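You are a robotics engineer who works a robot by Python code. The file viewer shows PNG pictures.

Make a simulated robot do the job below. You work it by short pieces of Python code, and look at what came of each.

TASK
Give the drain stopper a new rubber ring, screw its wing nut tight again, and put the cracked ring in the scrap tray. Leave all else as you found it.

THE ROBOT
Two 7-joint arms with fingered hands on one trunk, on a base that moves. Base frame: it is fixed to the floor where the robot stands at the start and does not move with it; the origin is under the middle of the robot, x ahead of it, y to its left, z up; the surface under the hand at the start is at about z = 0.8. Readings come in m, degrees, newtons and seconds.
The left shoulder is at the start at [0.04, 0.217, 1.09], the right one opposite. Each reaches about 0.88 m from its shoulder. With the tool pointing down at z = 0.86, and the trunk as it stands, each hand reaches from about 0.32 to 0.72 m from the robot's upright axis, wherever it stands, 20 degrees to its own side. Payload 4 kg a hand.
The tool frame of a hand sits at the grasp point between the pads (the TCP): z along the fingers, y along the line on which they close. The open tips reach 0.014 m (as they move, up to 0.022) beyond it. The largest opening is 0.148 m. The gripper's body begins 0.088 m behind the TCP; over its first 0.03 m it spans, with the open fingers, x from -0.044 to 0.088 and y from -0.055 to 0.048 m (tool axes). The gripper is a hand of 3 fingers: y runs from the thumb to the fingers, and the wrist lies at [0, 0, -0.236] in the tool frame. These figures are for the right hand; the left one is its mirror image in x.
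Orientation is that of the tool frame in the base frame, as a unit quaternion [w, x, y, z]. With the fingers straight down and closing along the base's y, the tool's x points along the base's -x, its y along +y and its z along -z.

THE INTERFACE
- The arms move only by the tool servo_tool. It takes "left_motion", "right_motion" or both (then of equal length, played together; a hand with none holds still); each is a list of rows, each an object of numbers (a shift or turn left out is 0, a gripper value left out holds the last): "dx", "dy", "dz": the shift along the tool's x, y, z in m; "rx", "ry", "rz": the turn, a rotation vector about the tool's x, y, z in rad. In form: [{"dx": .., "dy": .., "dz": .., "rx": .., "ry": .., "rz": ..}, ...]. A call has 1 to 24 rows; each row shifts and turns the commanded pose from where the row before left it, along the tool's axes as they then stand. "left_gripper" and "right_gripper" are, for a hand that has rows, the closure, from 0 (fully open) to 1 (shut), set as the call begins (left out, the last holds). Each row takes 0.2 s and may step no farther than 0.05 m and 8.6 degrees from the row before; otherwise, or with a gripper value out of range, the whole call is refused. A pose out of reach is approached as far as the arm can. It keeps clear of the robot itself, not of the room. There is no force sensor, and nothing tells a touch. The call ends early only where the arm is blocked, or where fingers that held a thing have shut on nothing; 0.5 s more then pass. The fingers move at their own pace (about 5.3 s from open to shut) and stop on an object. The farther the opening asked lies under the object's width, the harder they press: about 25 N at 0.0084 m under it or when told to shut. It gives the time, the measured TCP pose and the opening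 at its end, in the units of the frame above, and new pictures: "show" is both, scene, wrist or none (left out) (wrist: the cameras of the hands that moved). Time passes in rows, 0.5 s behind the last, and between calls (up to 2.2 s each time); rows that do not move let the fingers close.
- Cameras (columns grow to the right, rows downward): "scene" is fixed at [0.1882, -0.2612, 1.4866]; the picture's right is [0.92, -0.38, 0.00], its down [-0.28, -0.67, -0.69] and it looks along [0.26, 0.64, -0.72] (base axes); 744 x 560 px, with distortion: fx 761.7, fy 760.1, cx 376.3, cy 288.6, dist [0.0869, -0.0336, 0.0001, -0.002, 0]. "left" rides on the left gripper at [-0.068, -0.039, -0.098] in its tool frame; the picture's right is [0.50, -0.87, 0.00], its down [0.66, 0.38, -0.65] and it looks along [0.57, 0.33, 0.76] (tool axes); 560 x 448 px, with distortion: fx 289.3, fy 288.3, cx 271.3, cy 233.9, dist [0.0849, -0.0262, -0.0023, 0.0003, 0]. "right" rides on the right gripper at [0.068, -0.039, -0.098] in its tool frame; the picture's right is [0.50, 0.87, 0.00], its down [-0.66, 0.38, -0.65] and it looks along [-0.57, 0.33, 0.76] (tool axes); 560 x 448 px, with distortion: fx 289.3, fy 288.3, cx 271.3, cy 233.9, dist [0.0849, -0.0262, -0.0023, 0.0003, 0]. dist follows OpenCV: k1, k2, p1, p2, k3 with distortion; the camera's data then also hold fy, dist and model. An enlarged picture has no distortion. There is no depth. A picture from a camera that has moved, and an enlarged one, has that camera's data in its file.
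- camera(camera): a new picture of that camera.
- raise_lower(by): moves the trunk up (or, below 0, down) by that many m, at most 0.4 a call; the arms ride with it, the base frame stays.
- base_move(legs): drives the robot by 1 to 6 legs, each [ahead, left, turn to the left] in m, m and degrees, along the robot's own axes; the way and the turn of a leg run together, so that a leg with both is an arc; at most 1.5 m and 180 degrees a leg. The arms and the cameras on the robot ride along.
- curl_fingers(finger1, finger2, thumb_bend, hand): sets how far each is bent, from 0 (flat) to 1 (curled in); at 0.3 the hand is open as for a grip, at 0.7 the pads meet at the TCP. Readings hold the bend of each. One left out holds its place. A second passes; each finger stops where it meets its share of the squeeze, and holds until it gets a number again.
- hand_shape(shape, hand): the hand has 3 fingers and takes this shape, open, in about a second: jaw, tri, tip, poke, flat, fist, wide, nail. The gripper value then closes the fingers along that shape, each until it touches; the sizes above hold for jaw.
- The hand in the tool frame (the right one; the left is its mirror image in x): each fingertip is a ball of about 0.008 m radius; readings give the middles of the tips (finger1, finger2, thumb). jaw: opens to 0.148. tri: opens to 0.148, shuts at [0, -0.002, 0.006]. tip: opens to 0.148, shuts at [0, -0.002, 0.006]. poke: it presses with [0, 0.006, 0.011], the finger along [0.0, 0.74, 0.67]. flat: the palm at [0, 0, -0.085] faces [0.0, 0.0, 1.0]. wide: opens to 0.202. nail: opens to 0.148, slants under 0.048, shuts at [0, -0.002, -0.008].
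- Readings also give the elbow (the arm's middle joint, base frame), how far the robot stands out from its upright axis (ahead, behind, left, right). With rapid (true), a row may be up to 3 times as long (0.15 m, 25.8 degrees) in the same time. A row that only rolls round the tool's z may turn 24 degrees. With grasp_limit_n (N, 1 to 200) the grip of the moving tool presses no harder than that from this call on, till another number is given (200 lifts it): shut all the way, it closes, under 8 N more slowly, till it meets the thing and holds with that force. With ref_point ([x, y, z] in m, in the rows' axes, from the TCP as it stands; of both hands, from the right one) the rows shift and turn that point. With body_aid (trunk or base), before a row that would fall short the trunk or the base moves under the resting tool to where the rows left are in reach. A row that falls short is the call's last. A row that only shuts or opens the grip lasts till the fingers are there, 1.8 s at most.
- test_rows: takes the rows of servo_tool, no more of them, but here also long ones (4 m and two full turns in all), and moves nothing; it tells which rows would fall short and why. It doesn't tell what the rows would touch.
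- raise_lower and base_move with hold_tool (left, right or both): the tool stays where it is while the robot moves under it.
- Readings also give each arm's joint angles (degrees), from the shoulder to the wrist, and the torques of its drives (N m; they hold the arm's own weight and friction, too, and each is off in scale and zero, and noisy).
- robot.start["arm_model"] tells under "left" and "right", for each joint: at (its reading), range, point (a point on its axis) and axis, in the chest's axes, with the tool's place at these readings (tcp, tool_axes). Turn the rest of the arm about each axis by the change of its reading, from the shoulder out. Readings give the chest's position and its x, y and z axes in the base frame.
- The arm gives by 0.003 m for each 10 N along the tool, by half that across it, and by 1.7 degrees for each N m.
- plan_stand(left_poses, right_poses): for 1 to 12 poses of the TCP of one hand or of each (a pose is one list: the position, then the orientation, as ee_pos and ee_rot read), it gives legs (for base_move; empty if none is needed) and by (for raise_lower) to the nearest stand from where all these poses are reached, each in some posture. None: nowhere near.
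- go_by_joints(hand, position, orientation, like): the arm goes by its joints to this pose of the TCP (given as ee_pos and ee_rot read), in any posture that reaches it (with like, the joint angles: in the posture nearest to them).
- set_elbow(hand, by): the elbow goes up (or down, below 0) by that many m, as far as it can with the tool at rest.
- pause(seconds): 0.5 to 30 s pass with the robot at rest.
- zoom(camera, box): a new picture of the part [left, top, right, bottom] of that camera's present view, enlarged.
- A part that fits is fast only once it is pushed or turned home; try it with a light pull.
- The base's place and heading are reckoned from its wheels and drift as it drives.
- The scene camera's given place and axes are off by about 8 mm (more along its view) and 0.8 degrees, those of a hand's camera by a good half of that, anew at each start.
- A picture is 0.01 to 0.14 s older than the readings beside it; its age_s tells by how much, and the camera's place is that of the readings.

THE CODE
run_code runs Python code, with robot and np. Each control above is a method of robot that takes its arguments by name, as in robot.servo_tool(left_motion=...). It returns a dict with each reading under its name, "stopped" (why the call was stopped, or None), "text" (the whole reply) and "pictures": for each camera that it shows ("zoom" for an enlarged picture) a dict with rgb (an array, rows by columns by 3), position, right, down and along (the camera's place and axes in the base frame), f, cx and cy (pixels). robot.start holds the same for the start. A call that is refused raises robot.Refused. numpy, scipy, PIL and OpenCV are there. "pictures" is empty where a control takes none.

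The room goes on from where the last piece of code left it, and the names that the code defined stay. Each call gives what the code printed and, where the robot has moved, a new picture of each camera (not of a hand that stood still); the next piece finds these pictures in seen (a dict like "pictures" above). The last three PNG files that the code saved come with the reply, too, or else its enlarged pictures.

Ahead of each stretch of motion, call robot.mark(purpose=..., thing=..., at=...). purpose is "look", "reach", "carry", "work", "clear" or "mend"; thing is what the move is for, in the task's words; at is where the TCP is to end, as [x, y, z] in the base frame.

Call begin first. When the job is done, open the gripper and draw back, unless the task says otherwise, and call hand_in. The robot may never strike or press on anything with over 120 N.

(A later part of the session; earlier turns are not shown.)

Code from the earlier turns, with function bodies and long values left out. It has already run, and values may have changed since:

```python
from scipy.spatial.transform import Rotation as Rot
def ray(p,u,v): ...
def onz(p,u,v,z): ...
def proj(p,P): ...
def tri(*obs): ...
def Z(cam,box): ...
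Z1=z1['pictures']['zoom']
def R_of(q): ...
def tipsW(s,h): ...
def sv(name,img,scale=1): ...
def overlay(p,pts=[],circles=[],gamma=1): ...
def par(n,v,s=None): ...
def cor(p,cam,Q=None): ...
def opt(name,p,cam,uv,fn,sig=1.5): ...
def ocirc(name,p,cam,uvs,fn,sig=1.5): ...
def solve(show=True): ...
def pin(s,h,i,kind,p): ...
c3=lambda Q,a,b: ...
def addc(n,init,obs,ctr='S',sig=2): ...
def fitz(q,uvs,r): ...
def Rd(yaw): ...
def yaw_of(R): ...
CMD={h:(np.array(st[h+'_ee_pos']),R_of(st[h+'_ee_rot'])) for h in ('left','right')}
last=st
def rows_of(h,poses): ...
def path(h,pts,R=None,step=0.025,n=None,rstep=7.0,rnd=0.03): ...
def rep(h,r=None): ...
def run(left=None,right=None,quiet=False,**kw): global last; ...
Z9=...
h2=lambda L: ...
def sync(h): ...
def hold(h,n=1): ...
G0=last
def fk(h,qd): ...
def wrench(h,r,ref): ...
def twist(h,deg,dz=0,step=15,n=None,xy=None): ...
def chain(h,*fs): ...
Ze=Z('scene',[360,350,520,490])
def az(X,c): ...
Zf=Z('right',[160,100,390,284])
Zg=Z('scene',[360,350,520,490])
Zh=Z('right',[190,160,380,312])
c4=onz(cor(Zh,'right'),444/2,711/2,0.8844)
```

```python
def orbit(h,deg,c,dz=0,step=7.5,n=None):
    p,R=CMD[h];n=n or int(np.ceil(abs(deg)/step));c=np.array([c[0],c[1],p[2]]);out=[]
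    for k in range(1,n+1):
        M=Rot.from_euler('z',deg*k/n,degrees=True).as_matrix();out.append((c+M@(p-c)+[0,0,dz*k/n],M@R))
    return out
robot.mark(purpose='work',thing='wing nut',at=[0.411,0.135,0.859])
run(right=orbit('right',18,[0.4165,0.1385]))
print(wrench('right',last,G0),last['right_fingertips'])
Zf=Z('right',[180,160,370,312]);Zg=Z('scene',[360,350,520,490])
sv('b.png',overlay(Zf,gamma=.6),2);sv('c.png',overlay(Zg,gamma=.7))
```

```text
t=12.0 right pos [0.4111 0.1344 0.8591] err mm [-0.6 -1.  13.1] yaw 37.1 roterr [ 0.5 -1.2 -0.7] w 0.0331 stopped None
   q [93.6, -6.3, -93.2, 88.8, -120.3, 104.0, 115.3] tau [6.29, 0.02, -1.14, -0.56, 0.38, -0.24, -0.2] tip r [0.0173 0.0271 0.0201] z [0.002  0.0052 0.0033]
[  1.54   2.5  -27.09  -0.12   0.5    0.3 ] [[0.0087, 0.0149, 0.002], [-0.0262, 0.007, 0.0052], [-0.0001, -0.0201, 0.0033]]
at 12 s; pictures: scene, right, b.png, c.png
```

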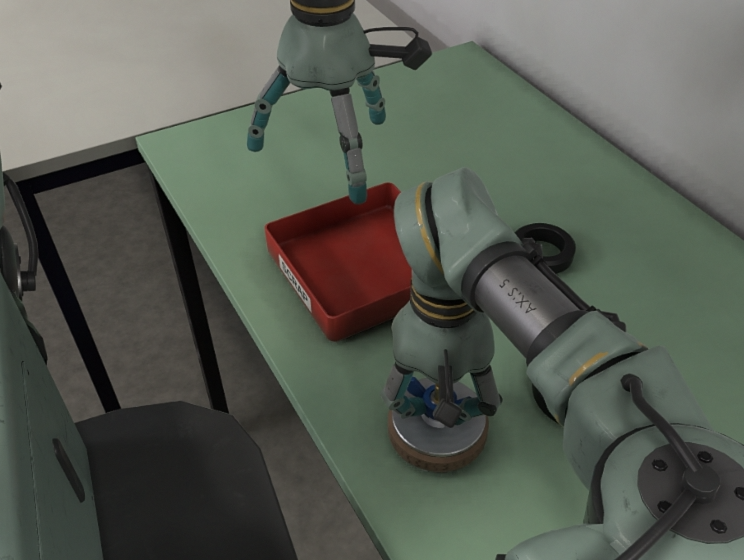

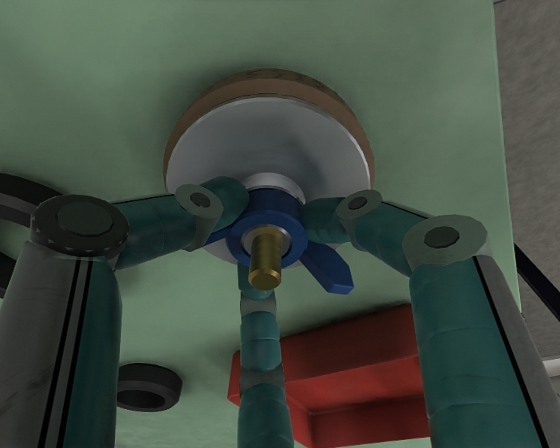

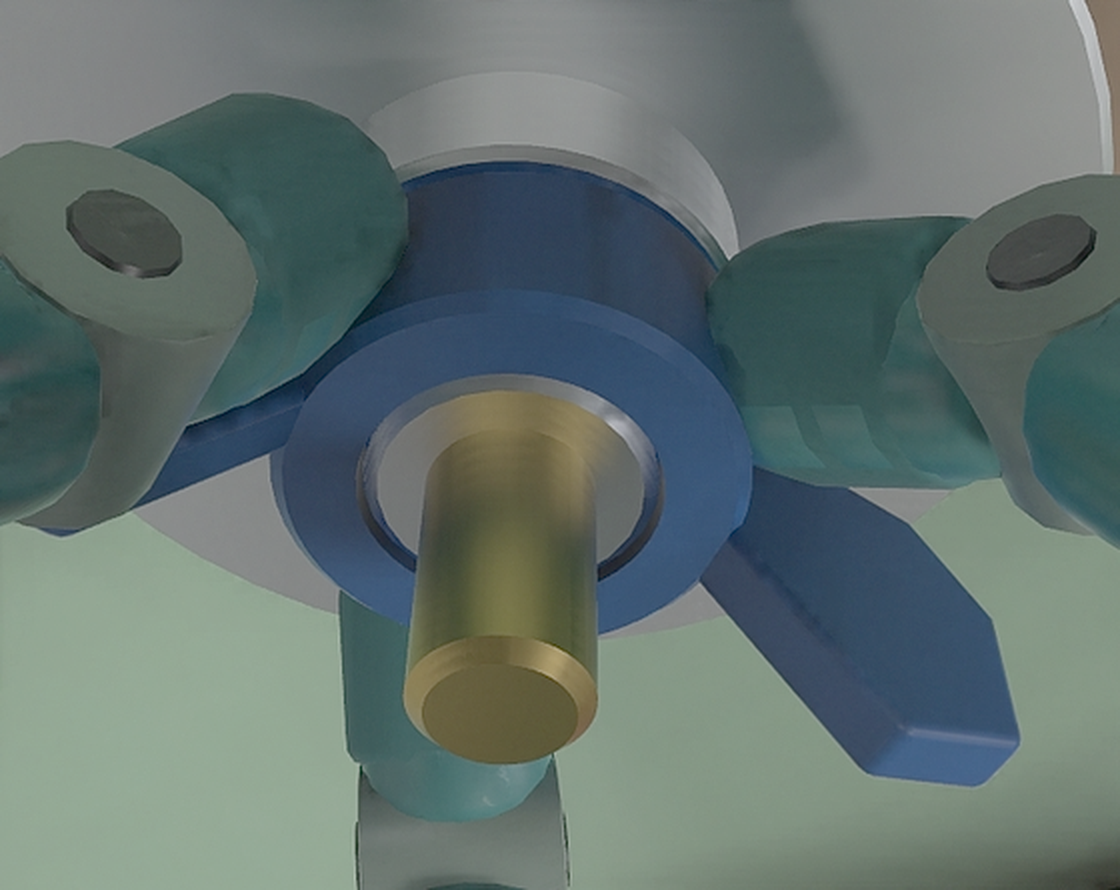

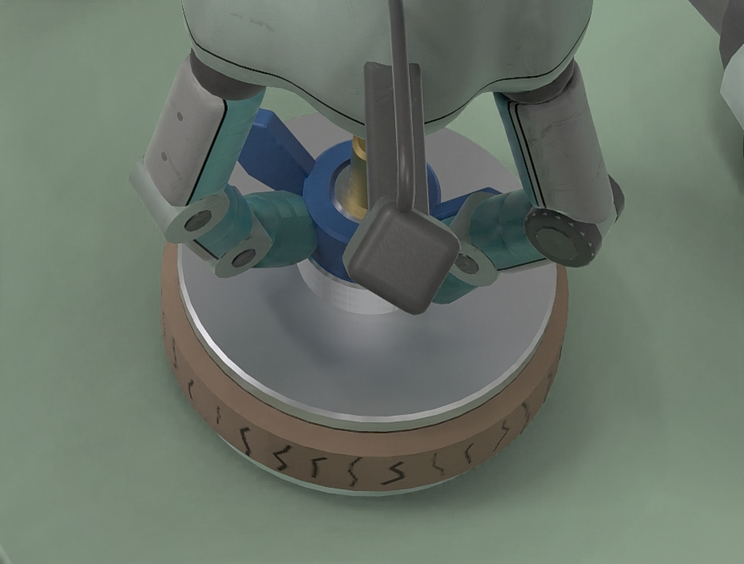

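```python
robot.mark(purpose='work',thing='wing nut',at=[0.421,0.134,0.861])
C=[0.417,0.1395]
run(right=chain('right',lambda:orbit('right',40,C,step=8.2),lambda:orbit('right',56,C,dz=0.009,step=8.2)))
def look(ref=None,box=[170,130,380,298]):
    global Zf,Zg
    print(wrench('right',last,ref or G0),last['right_fingertips'])
    Zf=Z('right',box);Zg=Z('scene',[360,350,520,490])
    sv('b.png',overlay(Zf,gamma=.6),2);sv('c.png',overlay(Zg,gamma=.7))
look()
```

```text
t=15.0 right pos [0.4193 0.1352 0.8602] err mm [-2.4  0.5  5.2] yaw 133.8 roterr [0.3 0.  0. ] w 0.033 stopped None
   q [99.9, -7.2, -100.8, 86.2, -107.4, 93.9, 19.5] tau [13.85, 2.33, 3.05, -2.12, -0.42, 0.32, -0.08] tip r [0.0193 0.026  0.0201] z [0.0027 0.005  0.0033]
[ 5.07 -1.52 -8.32 -0.27  0.63  0.16] [[0.0116, 0.0154, 0.0027], [-0.0253, 0.0061, 0.005], [-0.0001, -0.0201, 0.0033]]
at 15 s; pictures: scene, right, b.png, c.png
```

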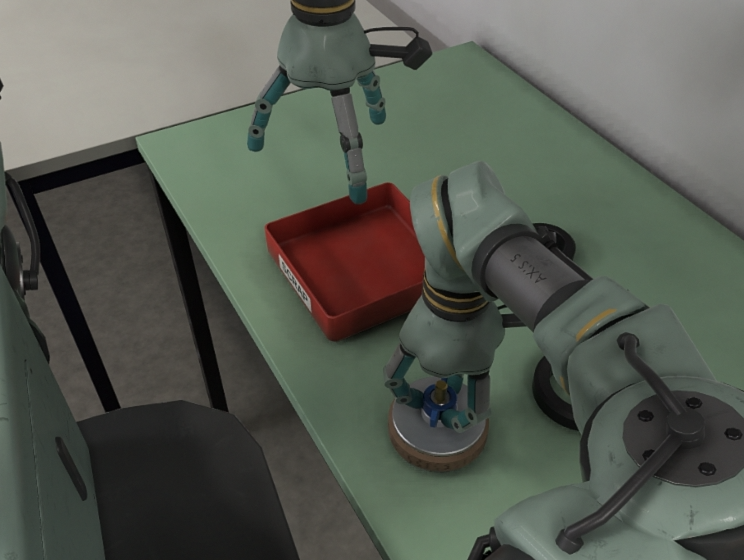

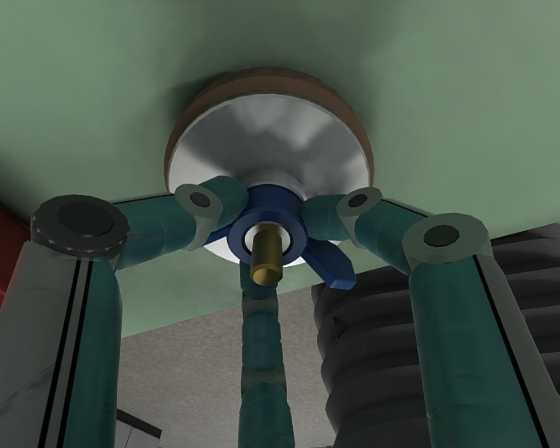

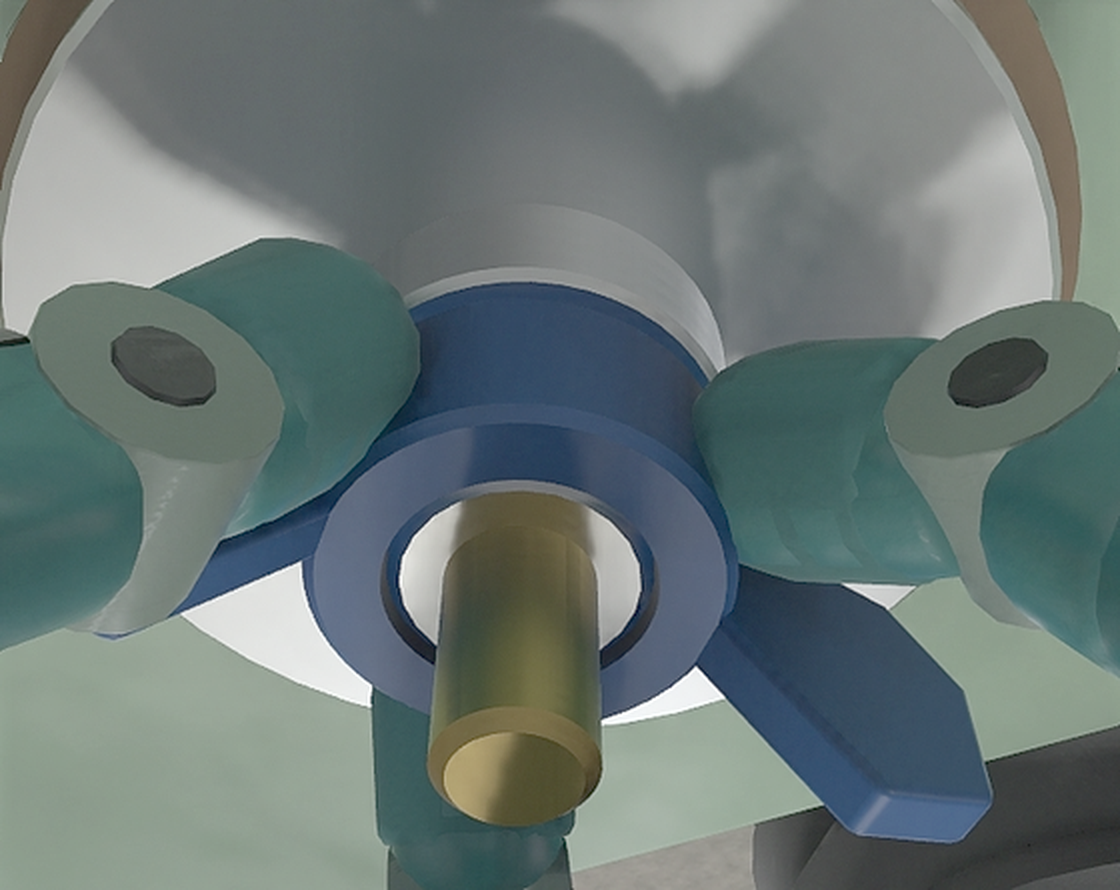

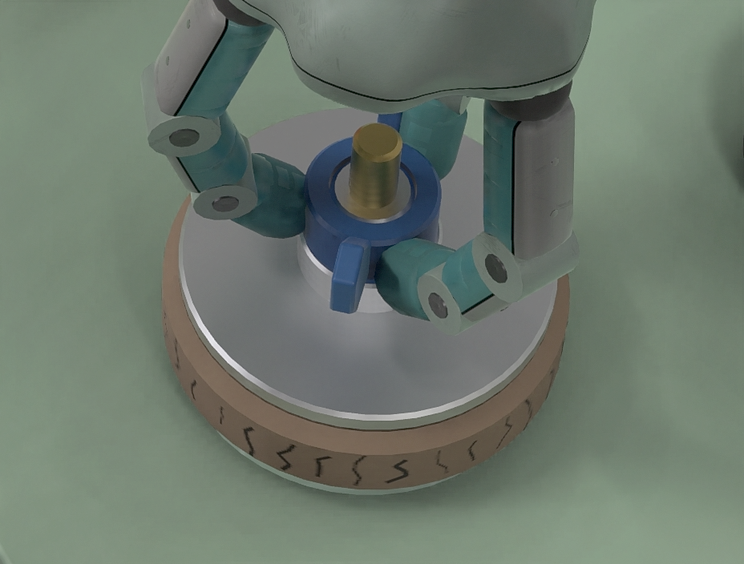

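```python
c=onz(cor(Zf,'right'),515/2,778/2,0.8844);print(c,onz(cor(Zg,'scene'),378,140,0.8844))
print([l for l in last['text'].split('\n') if 'allow' in l or 'right_elbow' in l])
Cc=c[:2]+(CMD['right'][0]-np.array(last['right_ee_pos']))[:2]*0.5
robot.mark(purpose='work',thing='wing nut',at=[0.414,0.144,0.863])
run(right=orbit('right',180,Cc,dz=0.004,step=8.3))
look()
print([l for l in last['text'].split('\n') if 'allow' in l or 'right_elbow' in l])
```

```text
[0.4151 0.1386 0.8844] [0.417  0.139  0.8844]
['right_elbow: [0.3931, -0.1407, 1.1455]', "right joints allow a turn about the tool's z of: [180.0, -190.0]"]
t=20.0 right pos [0.41   0.1421 0.8611] err mm [-1.   0.1  2.1] yaw -46.7 roterr [-0.3 -0.2 -0.5] w 0.0326 stopped None
   q [107.0, -10.2, -108.5, 87.0, -95.7, 83.7, -156.2] tau [14.8, 2.88, 5.03, -2.08, 0.29, 0.43, -0.02] tip r [0.0193 0.026  0.0201] z [0.0027 0.005  0.0033]
[ 3.94 -1.69 -2.56  0.    1.05  0.07] [[0.0116, 0.0154, 0.0027], [-0.0253, 0.0061, 0.005], [-0.0001, -0.0201, 0.0033]]
['right_elbow: [0.3785, -0.1259, 1.1847]', "right joints allow a turn about the tool's z of: [360.0, -10.0]"]
at 20 s; pictures: scene, right, b.png, c.png
```

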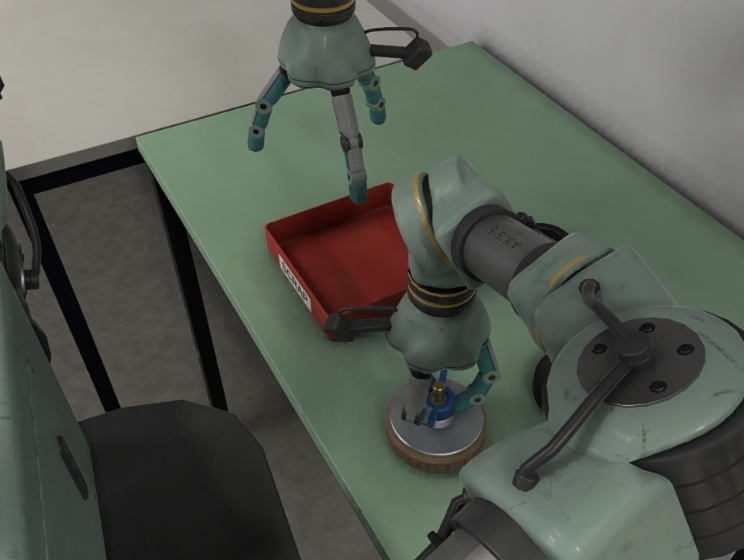

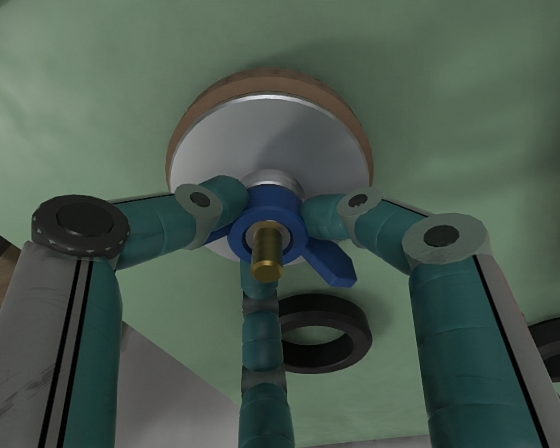

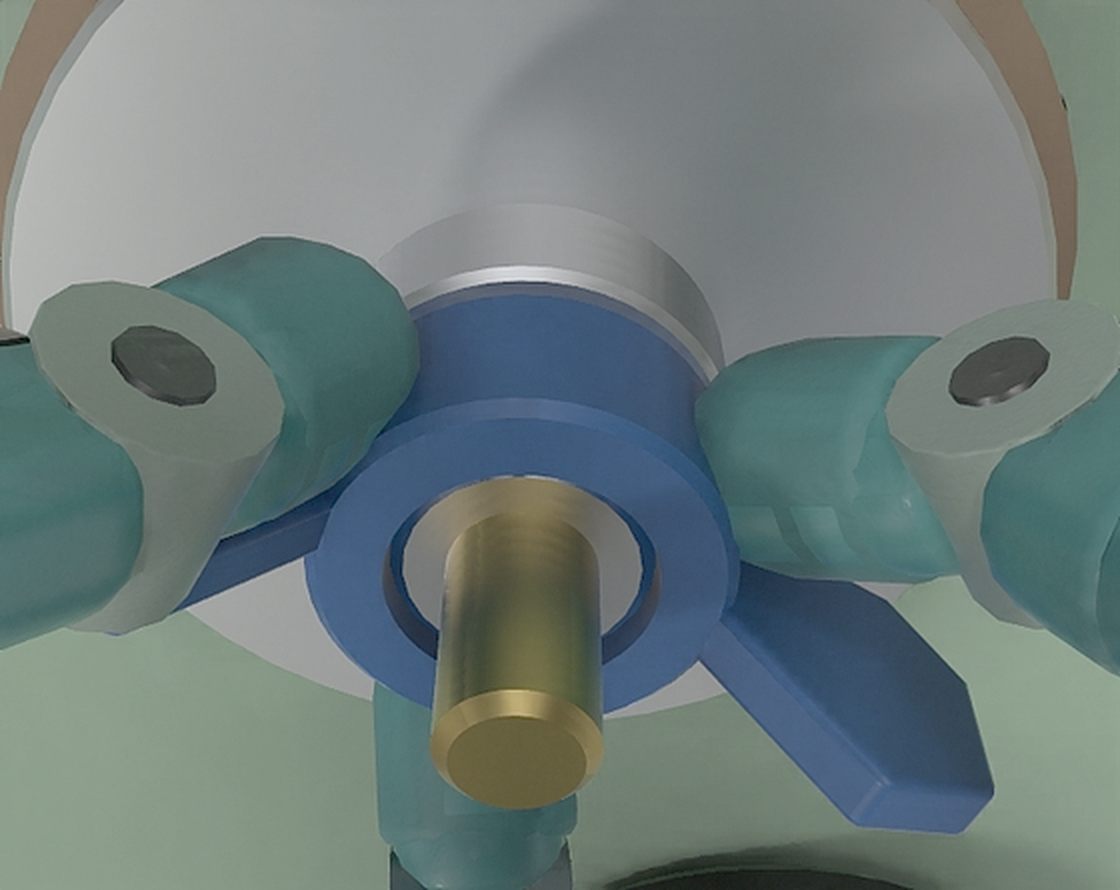

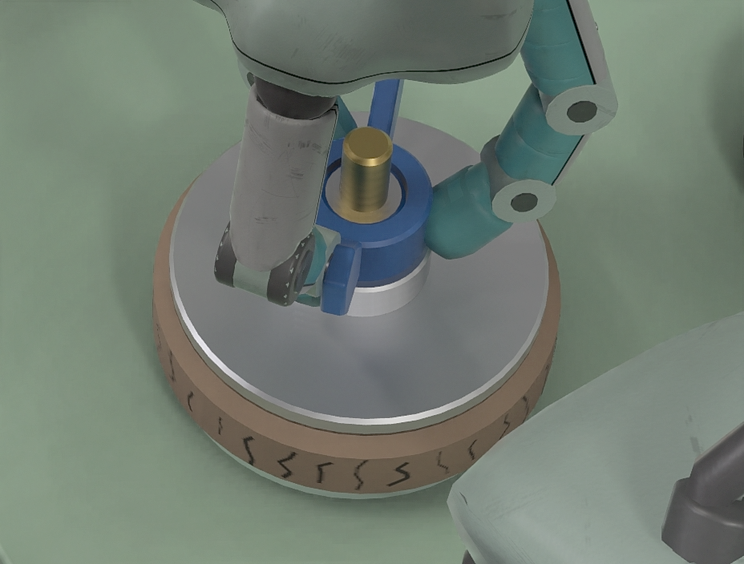

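```python
robot.mark(purpose='work',thing='wing nut',at=[0.411,0.142,0.866])
Zprev=Zg
run(right=twist('right',0,0.007,n=2))
look()
```

```text
t=21.0 right pos [0.4108 0.142  0.8644] err mm [-0.2 -0.  -1.6] yaw -46.4 roterr [-0.3 -0.1 -0.2] w 0.0314 stopped None
   q [107.3, -9.9, -108.2, 87.2, -95.3, 83.9, -156.7] tau [18.54, 3.72, 8.96, -4.15, 0.23, 0.24, 0.02] tip r [0.0193 0.026  0.0214] z [0.0027 0.0055 0.0036]
[ 4.93  0.4   9.52 -0.17  1.25  0.01] [[0.0116, 0.0154, 0.0027], [-0.0253, 0.0059, 0.0055], [0.0003, -0.0214, 0.0036]]
at 21 s; pictures: scene, right, b.png, c.png
```

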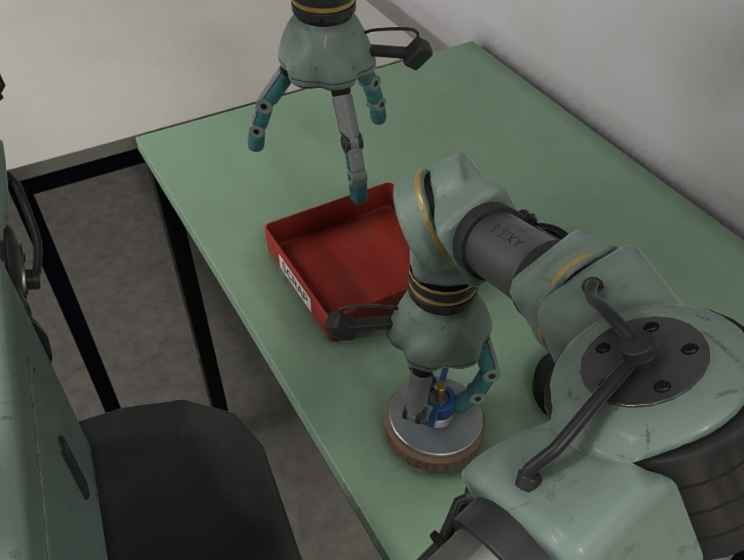

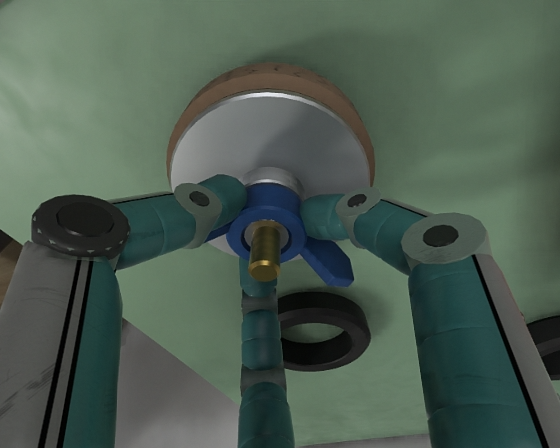

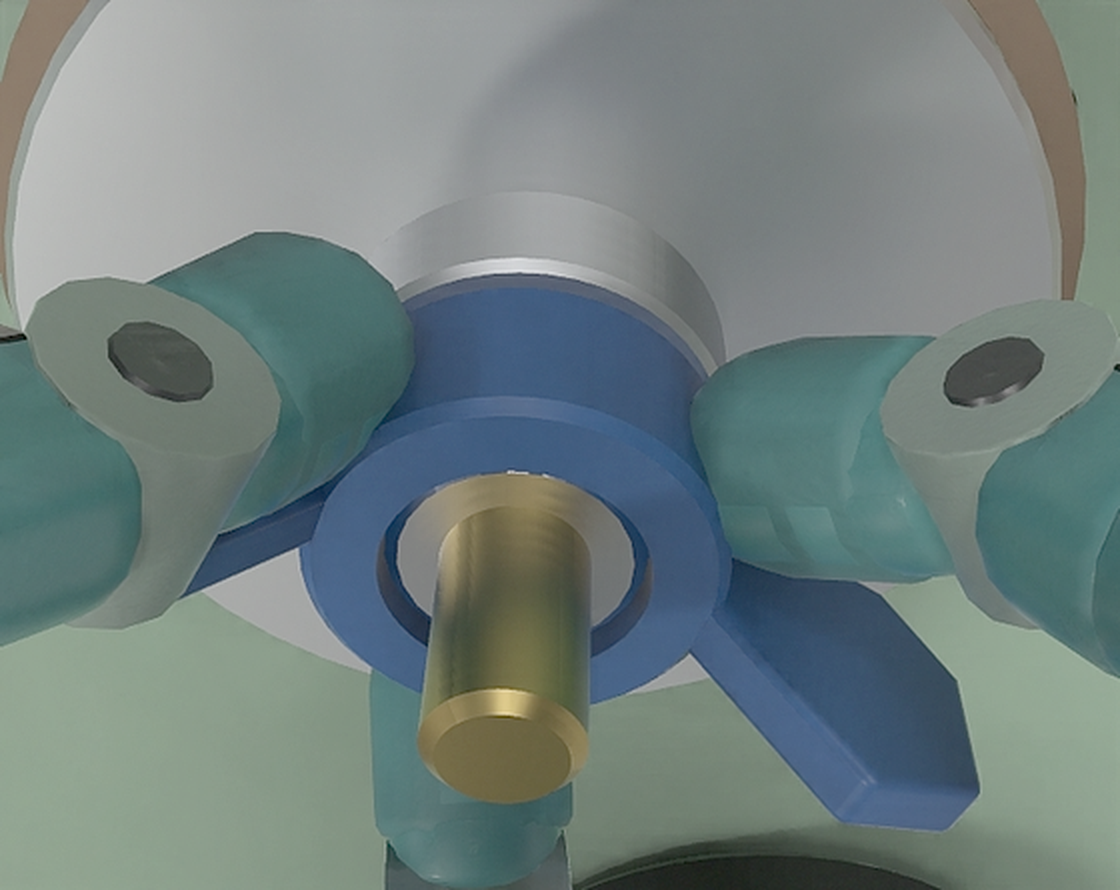

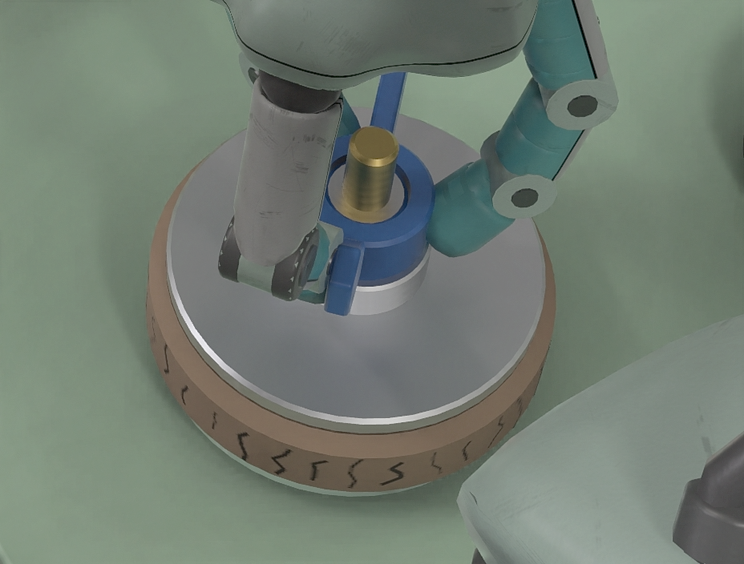

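```python
robot.mark(purpose='work',thing='wing nut',at=[0.411,0.142,0.861])
run(right=twist('right',0,-0.0058,n=2))
robot.mark(purpose='clear',thing='wing nut',at=[0.411,0.142,0.861])
run(right=hold('right'),right_gripper=0.33)
look()
```

```text
t=21.9 right pos [0.4086 0.1433 0.8632] err mm [-2.4  1.3  3. ] yaw -46.4 roterr [-0.4 -0.3 -0.2] w 0.0312 stopped None
   q [107.1, -10.2, -108.5, 87.1, -95.6, 83.7, -156.4] tau [15.96, 4.05, 5.82, -3.75, -0.2, 0.1, -0.01] tip r [0.0193 0.026  0.0214] z [0.0027 0.0055 0.0036]
t=23.5 right pos [0.4098 0.141  0.8608] err mm [-1.2 -1.   0.6] yaw -46.4 roterr [-0.4 -0.1 -0.2] w 0.099 stopped None
   q [106.9, -10.0, -108.5, 87.1, -95.6, 83.6, -156.5] tau [15.58, 2.8, 5.83, -2.92, 0.03, 0.15, 0.11] tip r [0.0566 0.0566 0.0588] z [0.0057 0.0062 0.006 ]
[ 5.01  0.15 -0.93 -0.1   1.01 -0.06] [[0.0492, 0.028, 0.0057], [-0.0495, 0.0275, 0.0062], [-0.0009, -0.0588, 0.006]]
at 24 s; pictures: scene, right, b.png, c.png
```

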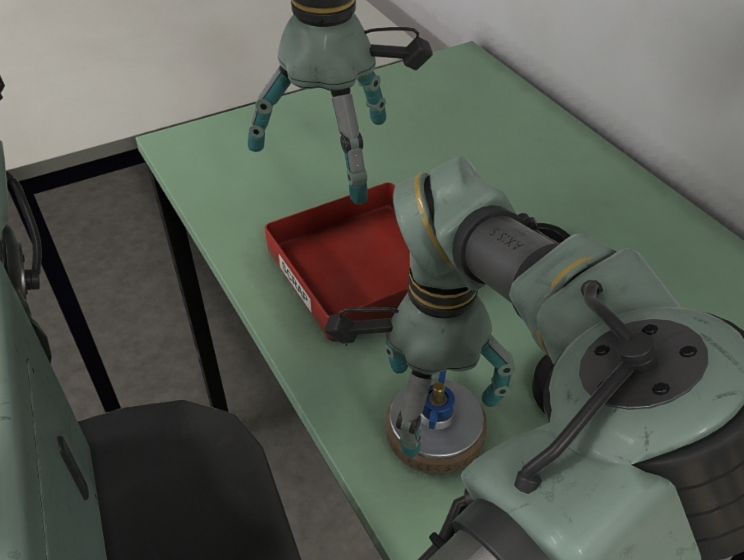

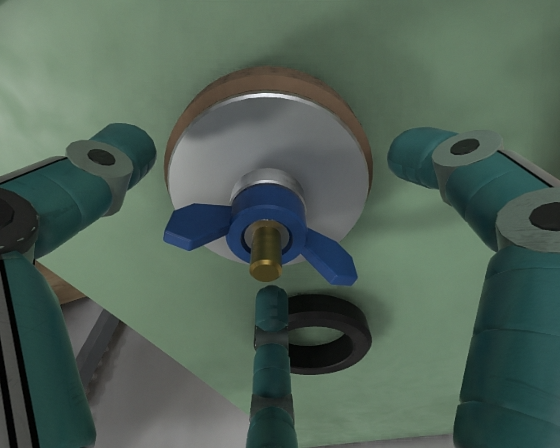

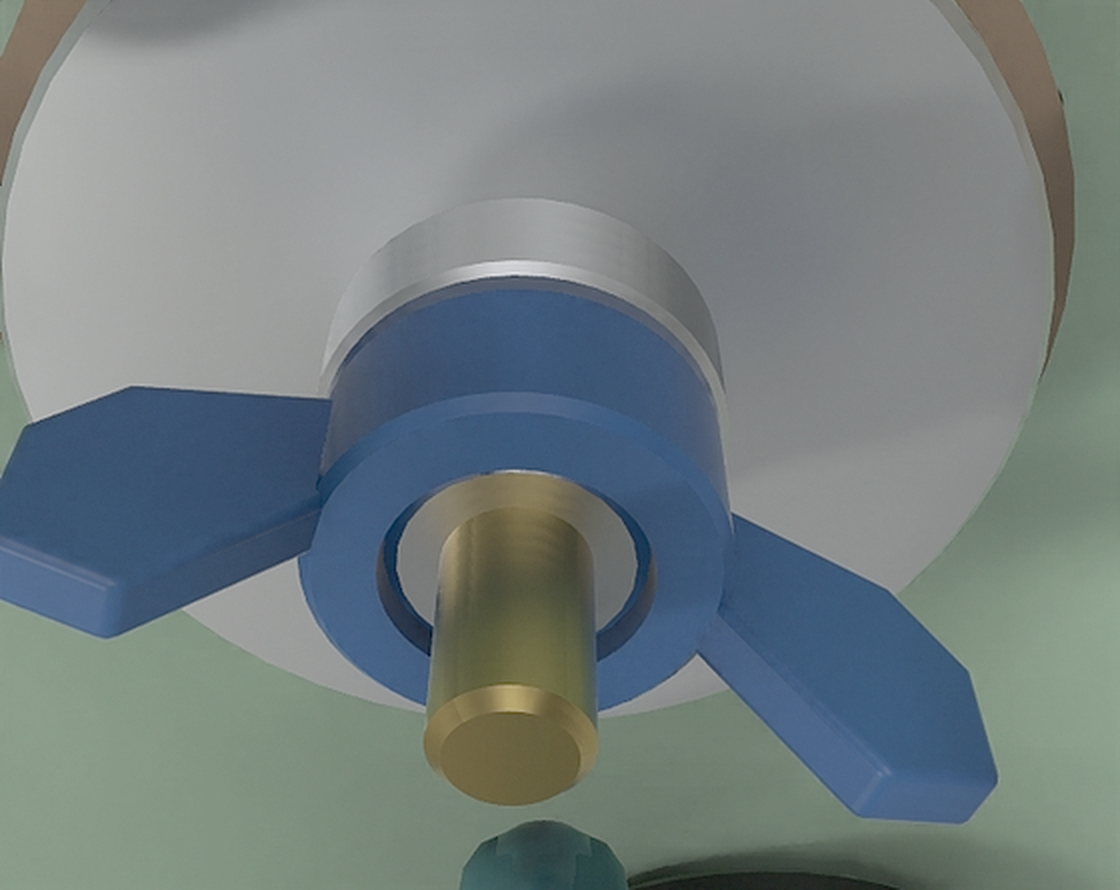

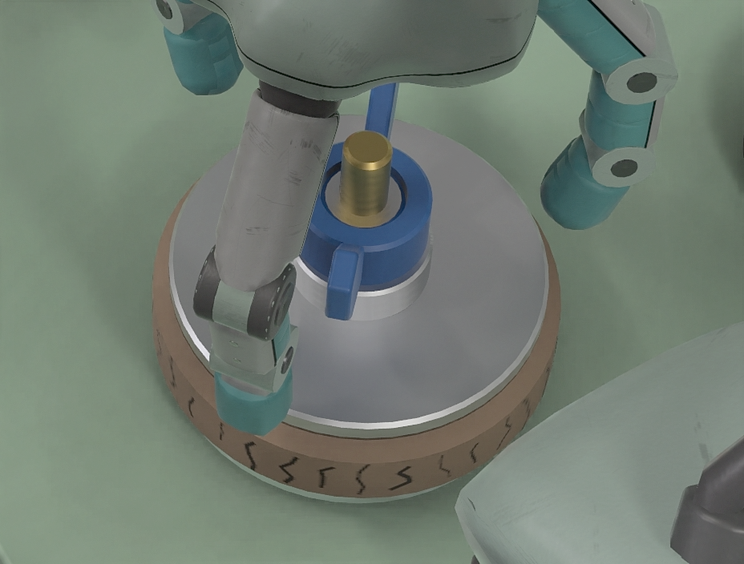

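```python
q=cor(Zf,'right');c=onz(q,511/2,757/2,0.8844)
a=onz(q,922/2,797/2,0.8785);b=onz(q,48/2,587/2,0.8785);w=az(a,b);print(c,onz(cor(Zg,'scene'),367,147,0.8844),w,(a+b)/2)
psi=w-60;d=psi-(yaw_of(CMD['right'][1])+360);print(psi,d)
off=np.array([0.0008,0.0003])
robot.mark(purpose='reach',thing='wing nut',at=[float(c[0]),float(c[1]),0.8645])
run(right=chain('right',lambda:twist('right',-8,0.004,n=1,xy=c[:2]+off),lambda:twist('right',d+8,step=23)))
G2=last
look(G2)
```

```text
[0.4133 0.1383 0.8844] [0.4136 0.1381 0.8844] 54.763386154011414 [0.4136 0.1381 0.8785]
-5.236613845988586 -319.03661384598854
t=27.2 right pos [0.4124 0.138  0.8665] err mm [-1.7 -0.6  2.3] yaw -5.2 roterr [-0.1  0.2  0.1] w 0.0992 stopped None
   q [91.5, -7.0, -89.4, 87.1, -124.3, 110.3, 153.6] tau [16.06, 0.23, 7.45, -0.71, 0.0, 0.24, 0.03] tip r [0.0566 0.0566 0.0569] z [0.0057 0.0062 0.0064]
[0. 0. 0. 0. 0. 0.] [[0.0492, 0.028, 0.0057], [-0.0495, 0.0275, 0.0062], [-0.0008, -0.0569, 0.0064]]
at 27 s; pictures: scene, right, b.png, c.png
```

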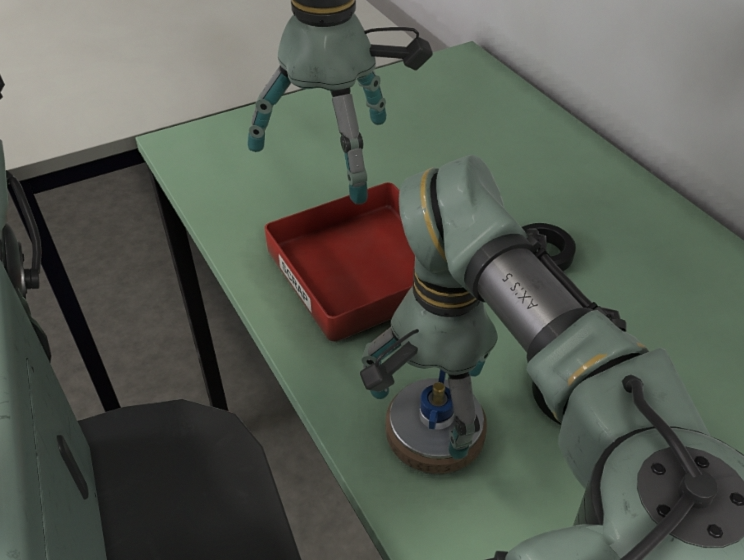

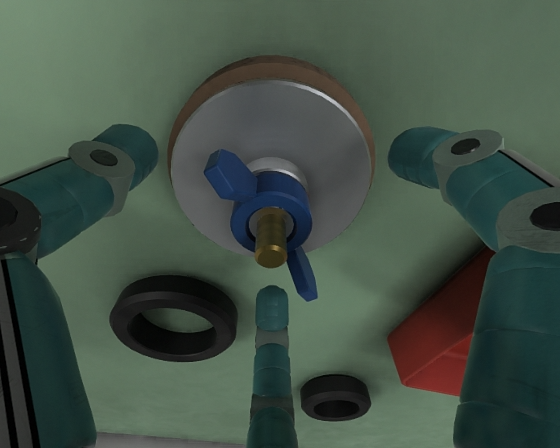

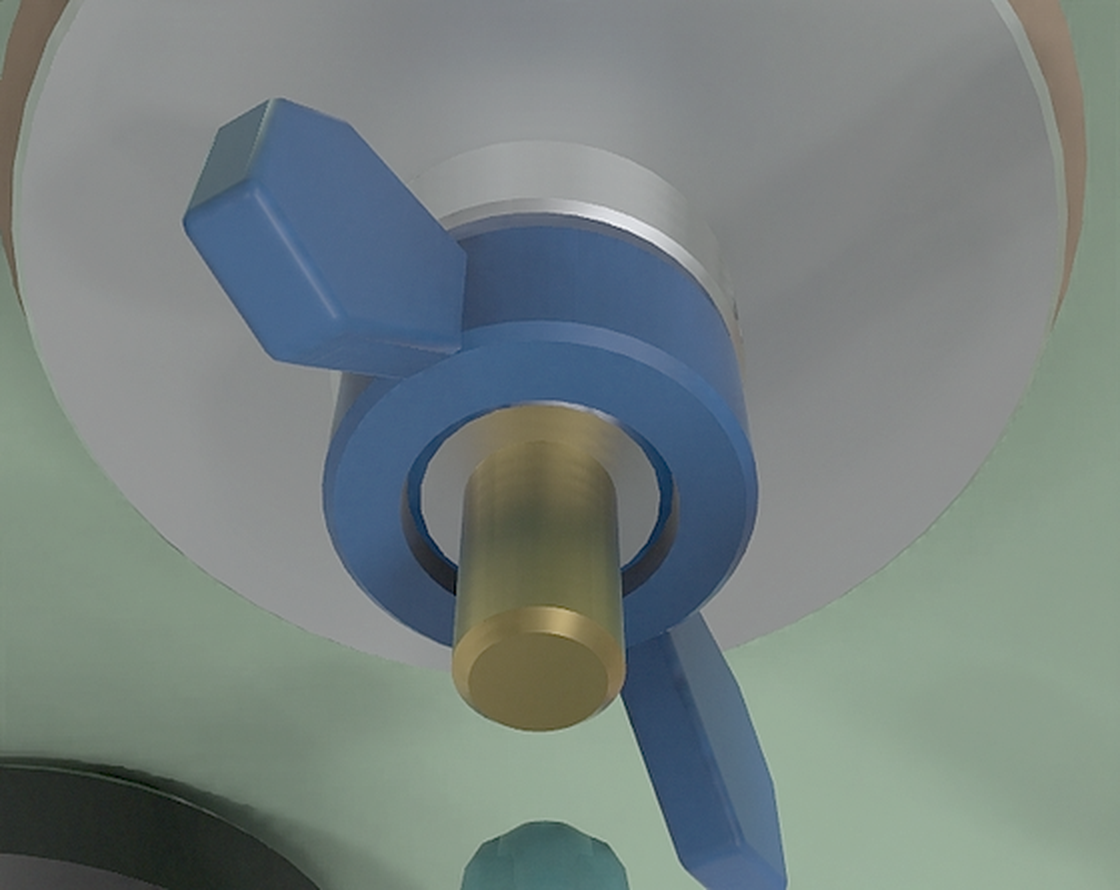

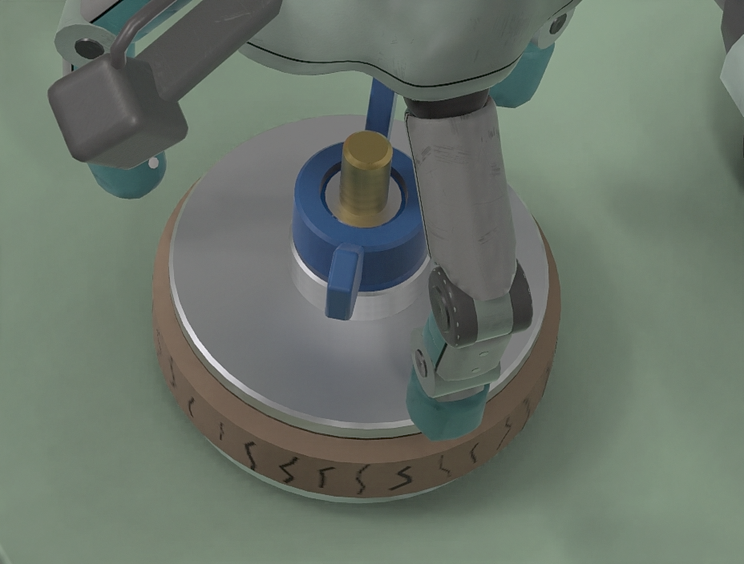

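```python
print(onz(cor(Zf,'right'),538/2,681/2,0.8844))
run(right=hold('right'),right_gripper=1.0)
print(last['right_fingertips'])
robot.mark(purpose='work',thing='wing nut',at=[0.413,0.138,0.867])
if 0.027<last['right_grip_width']<0.036:
    run(right=chain('right',lambda:twist('right',0,-0.003,n=1),lambda:twist('right',10,n=1),lambda:twist('right',300,step=19),lambda:twist('right',10,n=1)))
look(G2)
```

```text
[0.4138 0.1386 0.8844]
t=31.0 right pos [0.4123 0.1394 0.8648] err mm [-1.8  0.8  0.6] yaw -5.2 roterr [-0.1  0.2  0.1] w 0.0284 stopped None
   q [91.4, -7.0, -89.4, 87.1, -124.3, 110.2, 153.6] tau [17.97, 1.1, 8.15, -1.41, -0.11, 0.1, -0.02] tip r [0.0206 0.0219 0.0222] z [0.0062 0.0061 0.0052]
[[0.017, 0.0116, 0.0062], [-0.0182, 0.0121, 0.0061], [0.0003, -0.0222, 0.0052]]
t=35.7 right pos [0.4129 0.1382 0.865 ] err mm [-1.2 -0.4  3.8] yaw -45.0 roterr [-0.1 -0.1  0.2] w 0.0288 stopped None
   q [107.4, -9.5, -108.5, 87.2, -95.1, 83.4, -158.4] tau [14.12, 4.58, 4.29, -3.52, -0.22, 0.38, -0.07] tip r [0.0198 0.0218 0.0224] z [0.0049 0.0064 0.0071]
[ 7.95 -3.87 -4.6   0.5   1.46  0.04] [[0.0171, 0.01, 0.0049], [-0.0187, 0.0112, 0.0064], [-0.0002, -0.0224, 0.0071]]
at 36 s; pictures: scene, right, b.png, c.png
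```

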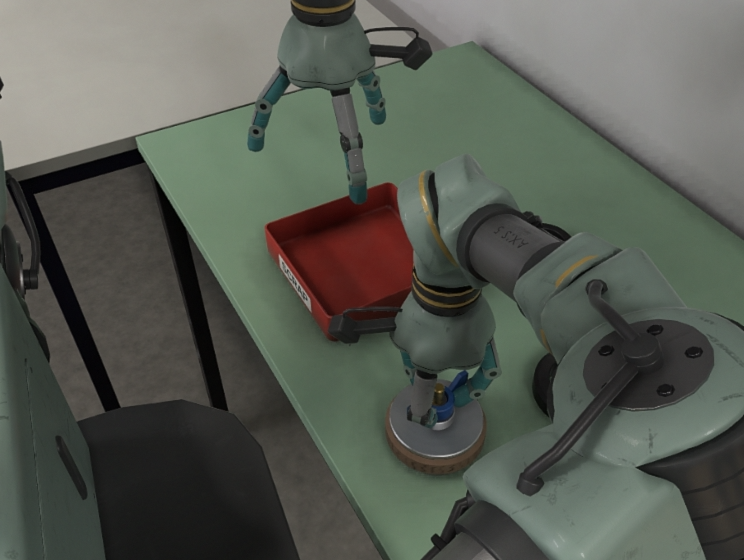

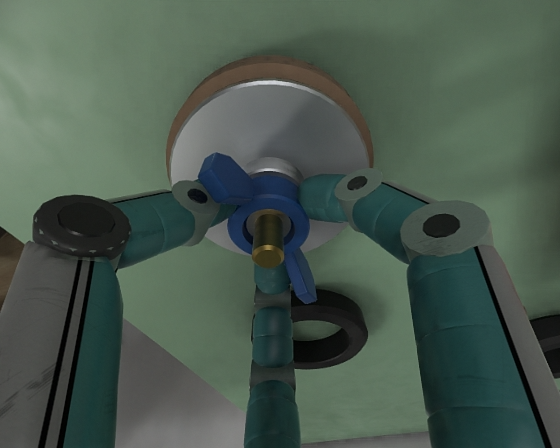

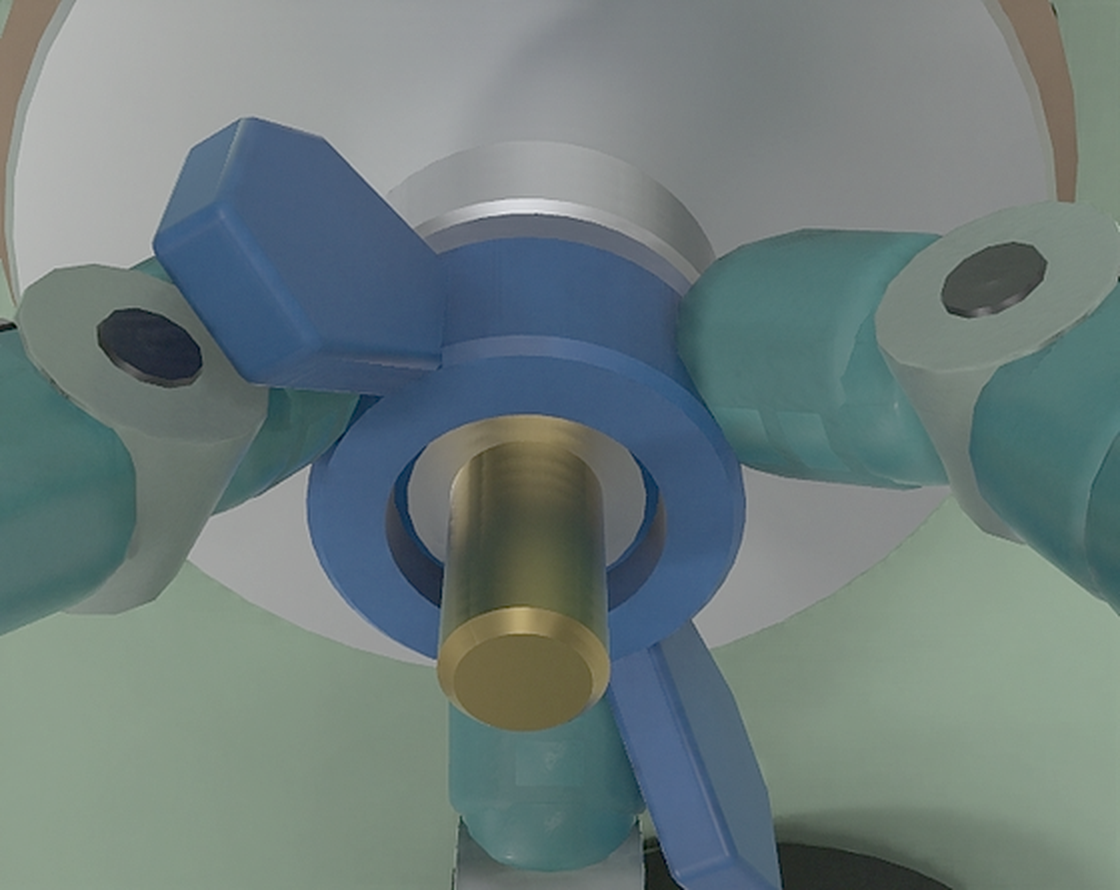

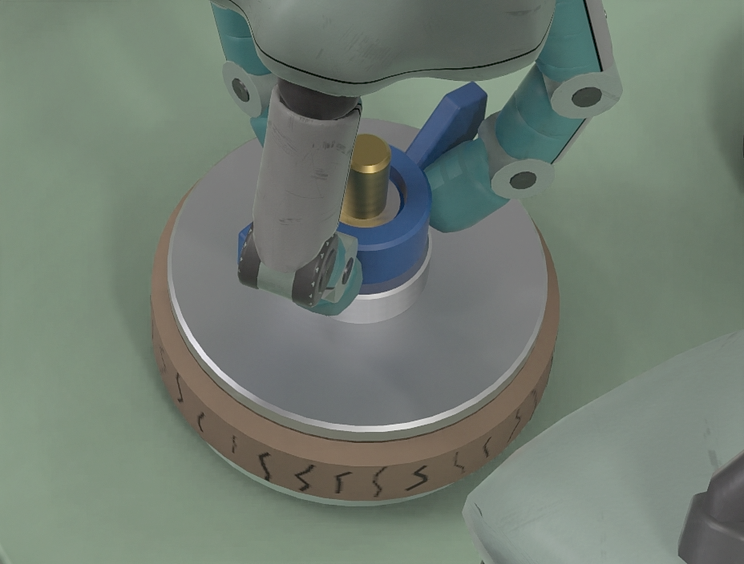

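```python
NUT_ON=dict(r=last,Z=Zf,cmd=CMD['right'],c=onz(cor(Zf,'right'),523/2,682/2,0.8844));print(NUT_ON['c'])
robot.mark(purpose='carry',thing='wing nut',at=[0.413,0.138,0.871])
run(right=twist('right',0,0.008,n=2))
look(G2)
```

```text
[0.4138 0.1374 0.8844]
t=36.7 right pos [0.4127 0.1382 0.8683] err mm [-1.4 -0.4 -0.9] yaw -45.3 roterr [-0.1  0.  -0. ] w 0.0287 stopped None
   q [107.7, -9.3, -108.3, 87.3, -94.8, 83.7, -158.5] tau [18.52, 3.97, 8.55, -4.18, 0.16, 0.26, -0.06] tip r [0.0198 0.0218 0.0224] z [0.0049 0.0064 0.0071]
[ 5.49 -1.58  8.04  0.31  1.33  0.03] [[0.0171, 0.01, 0.0049], [-0.0187, 0.0112, 0.0064], [-0.0002, -0.0224, 0.0071]]
at 37 s; pictures: scene, right, b.png, c.png
```

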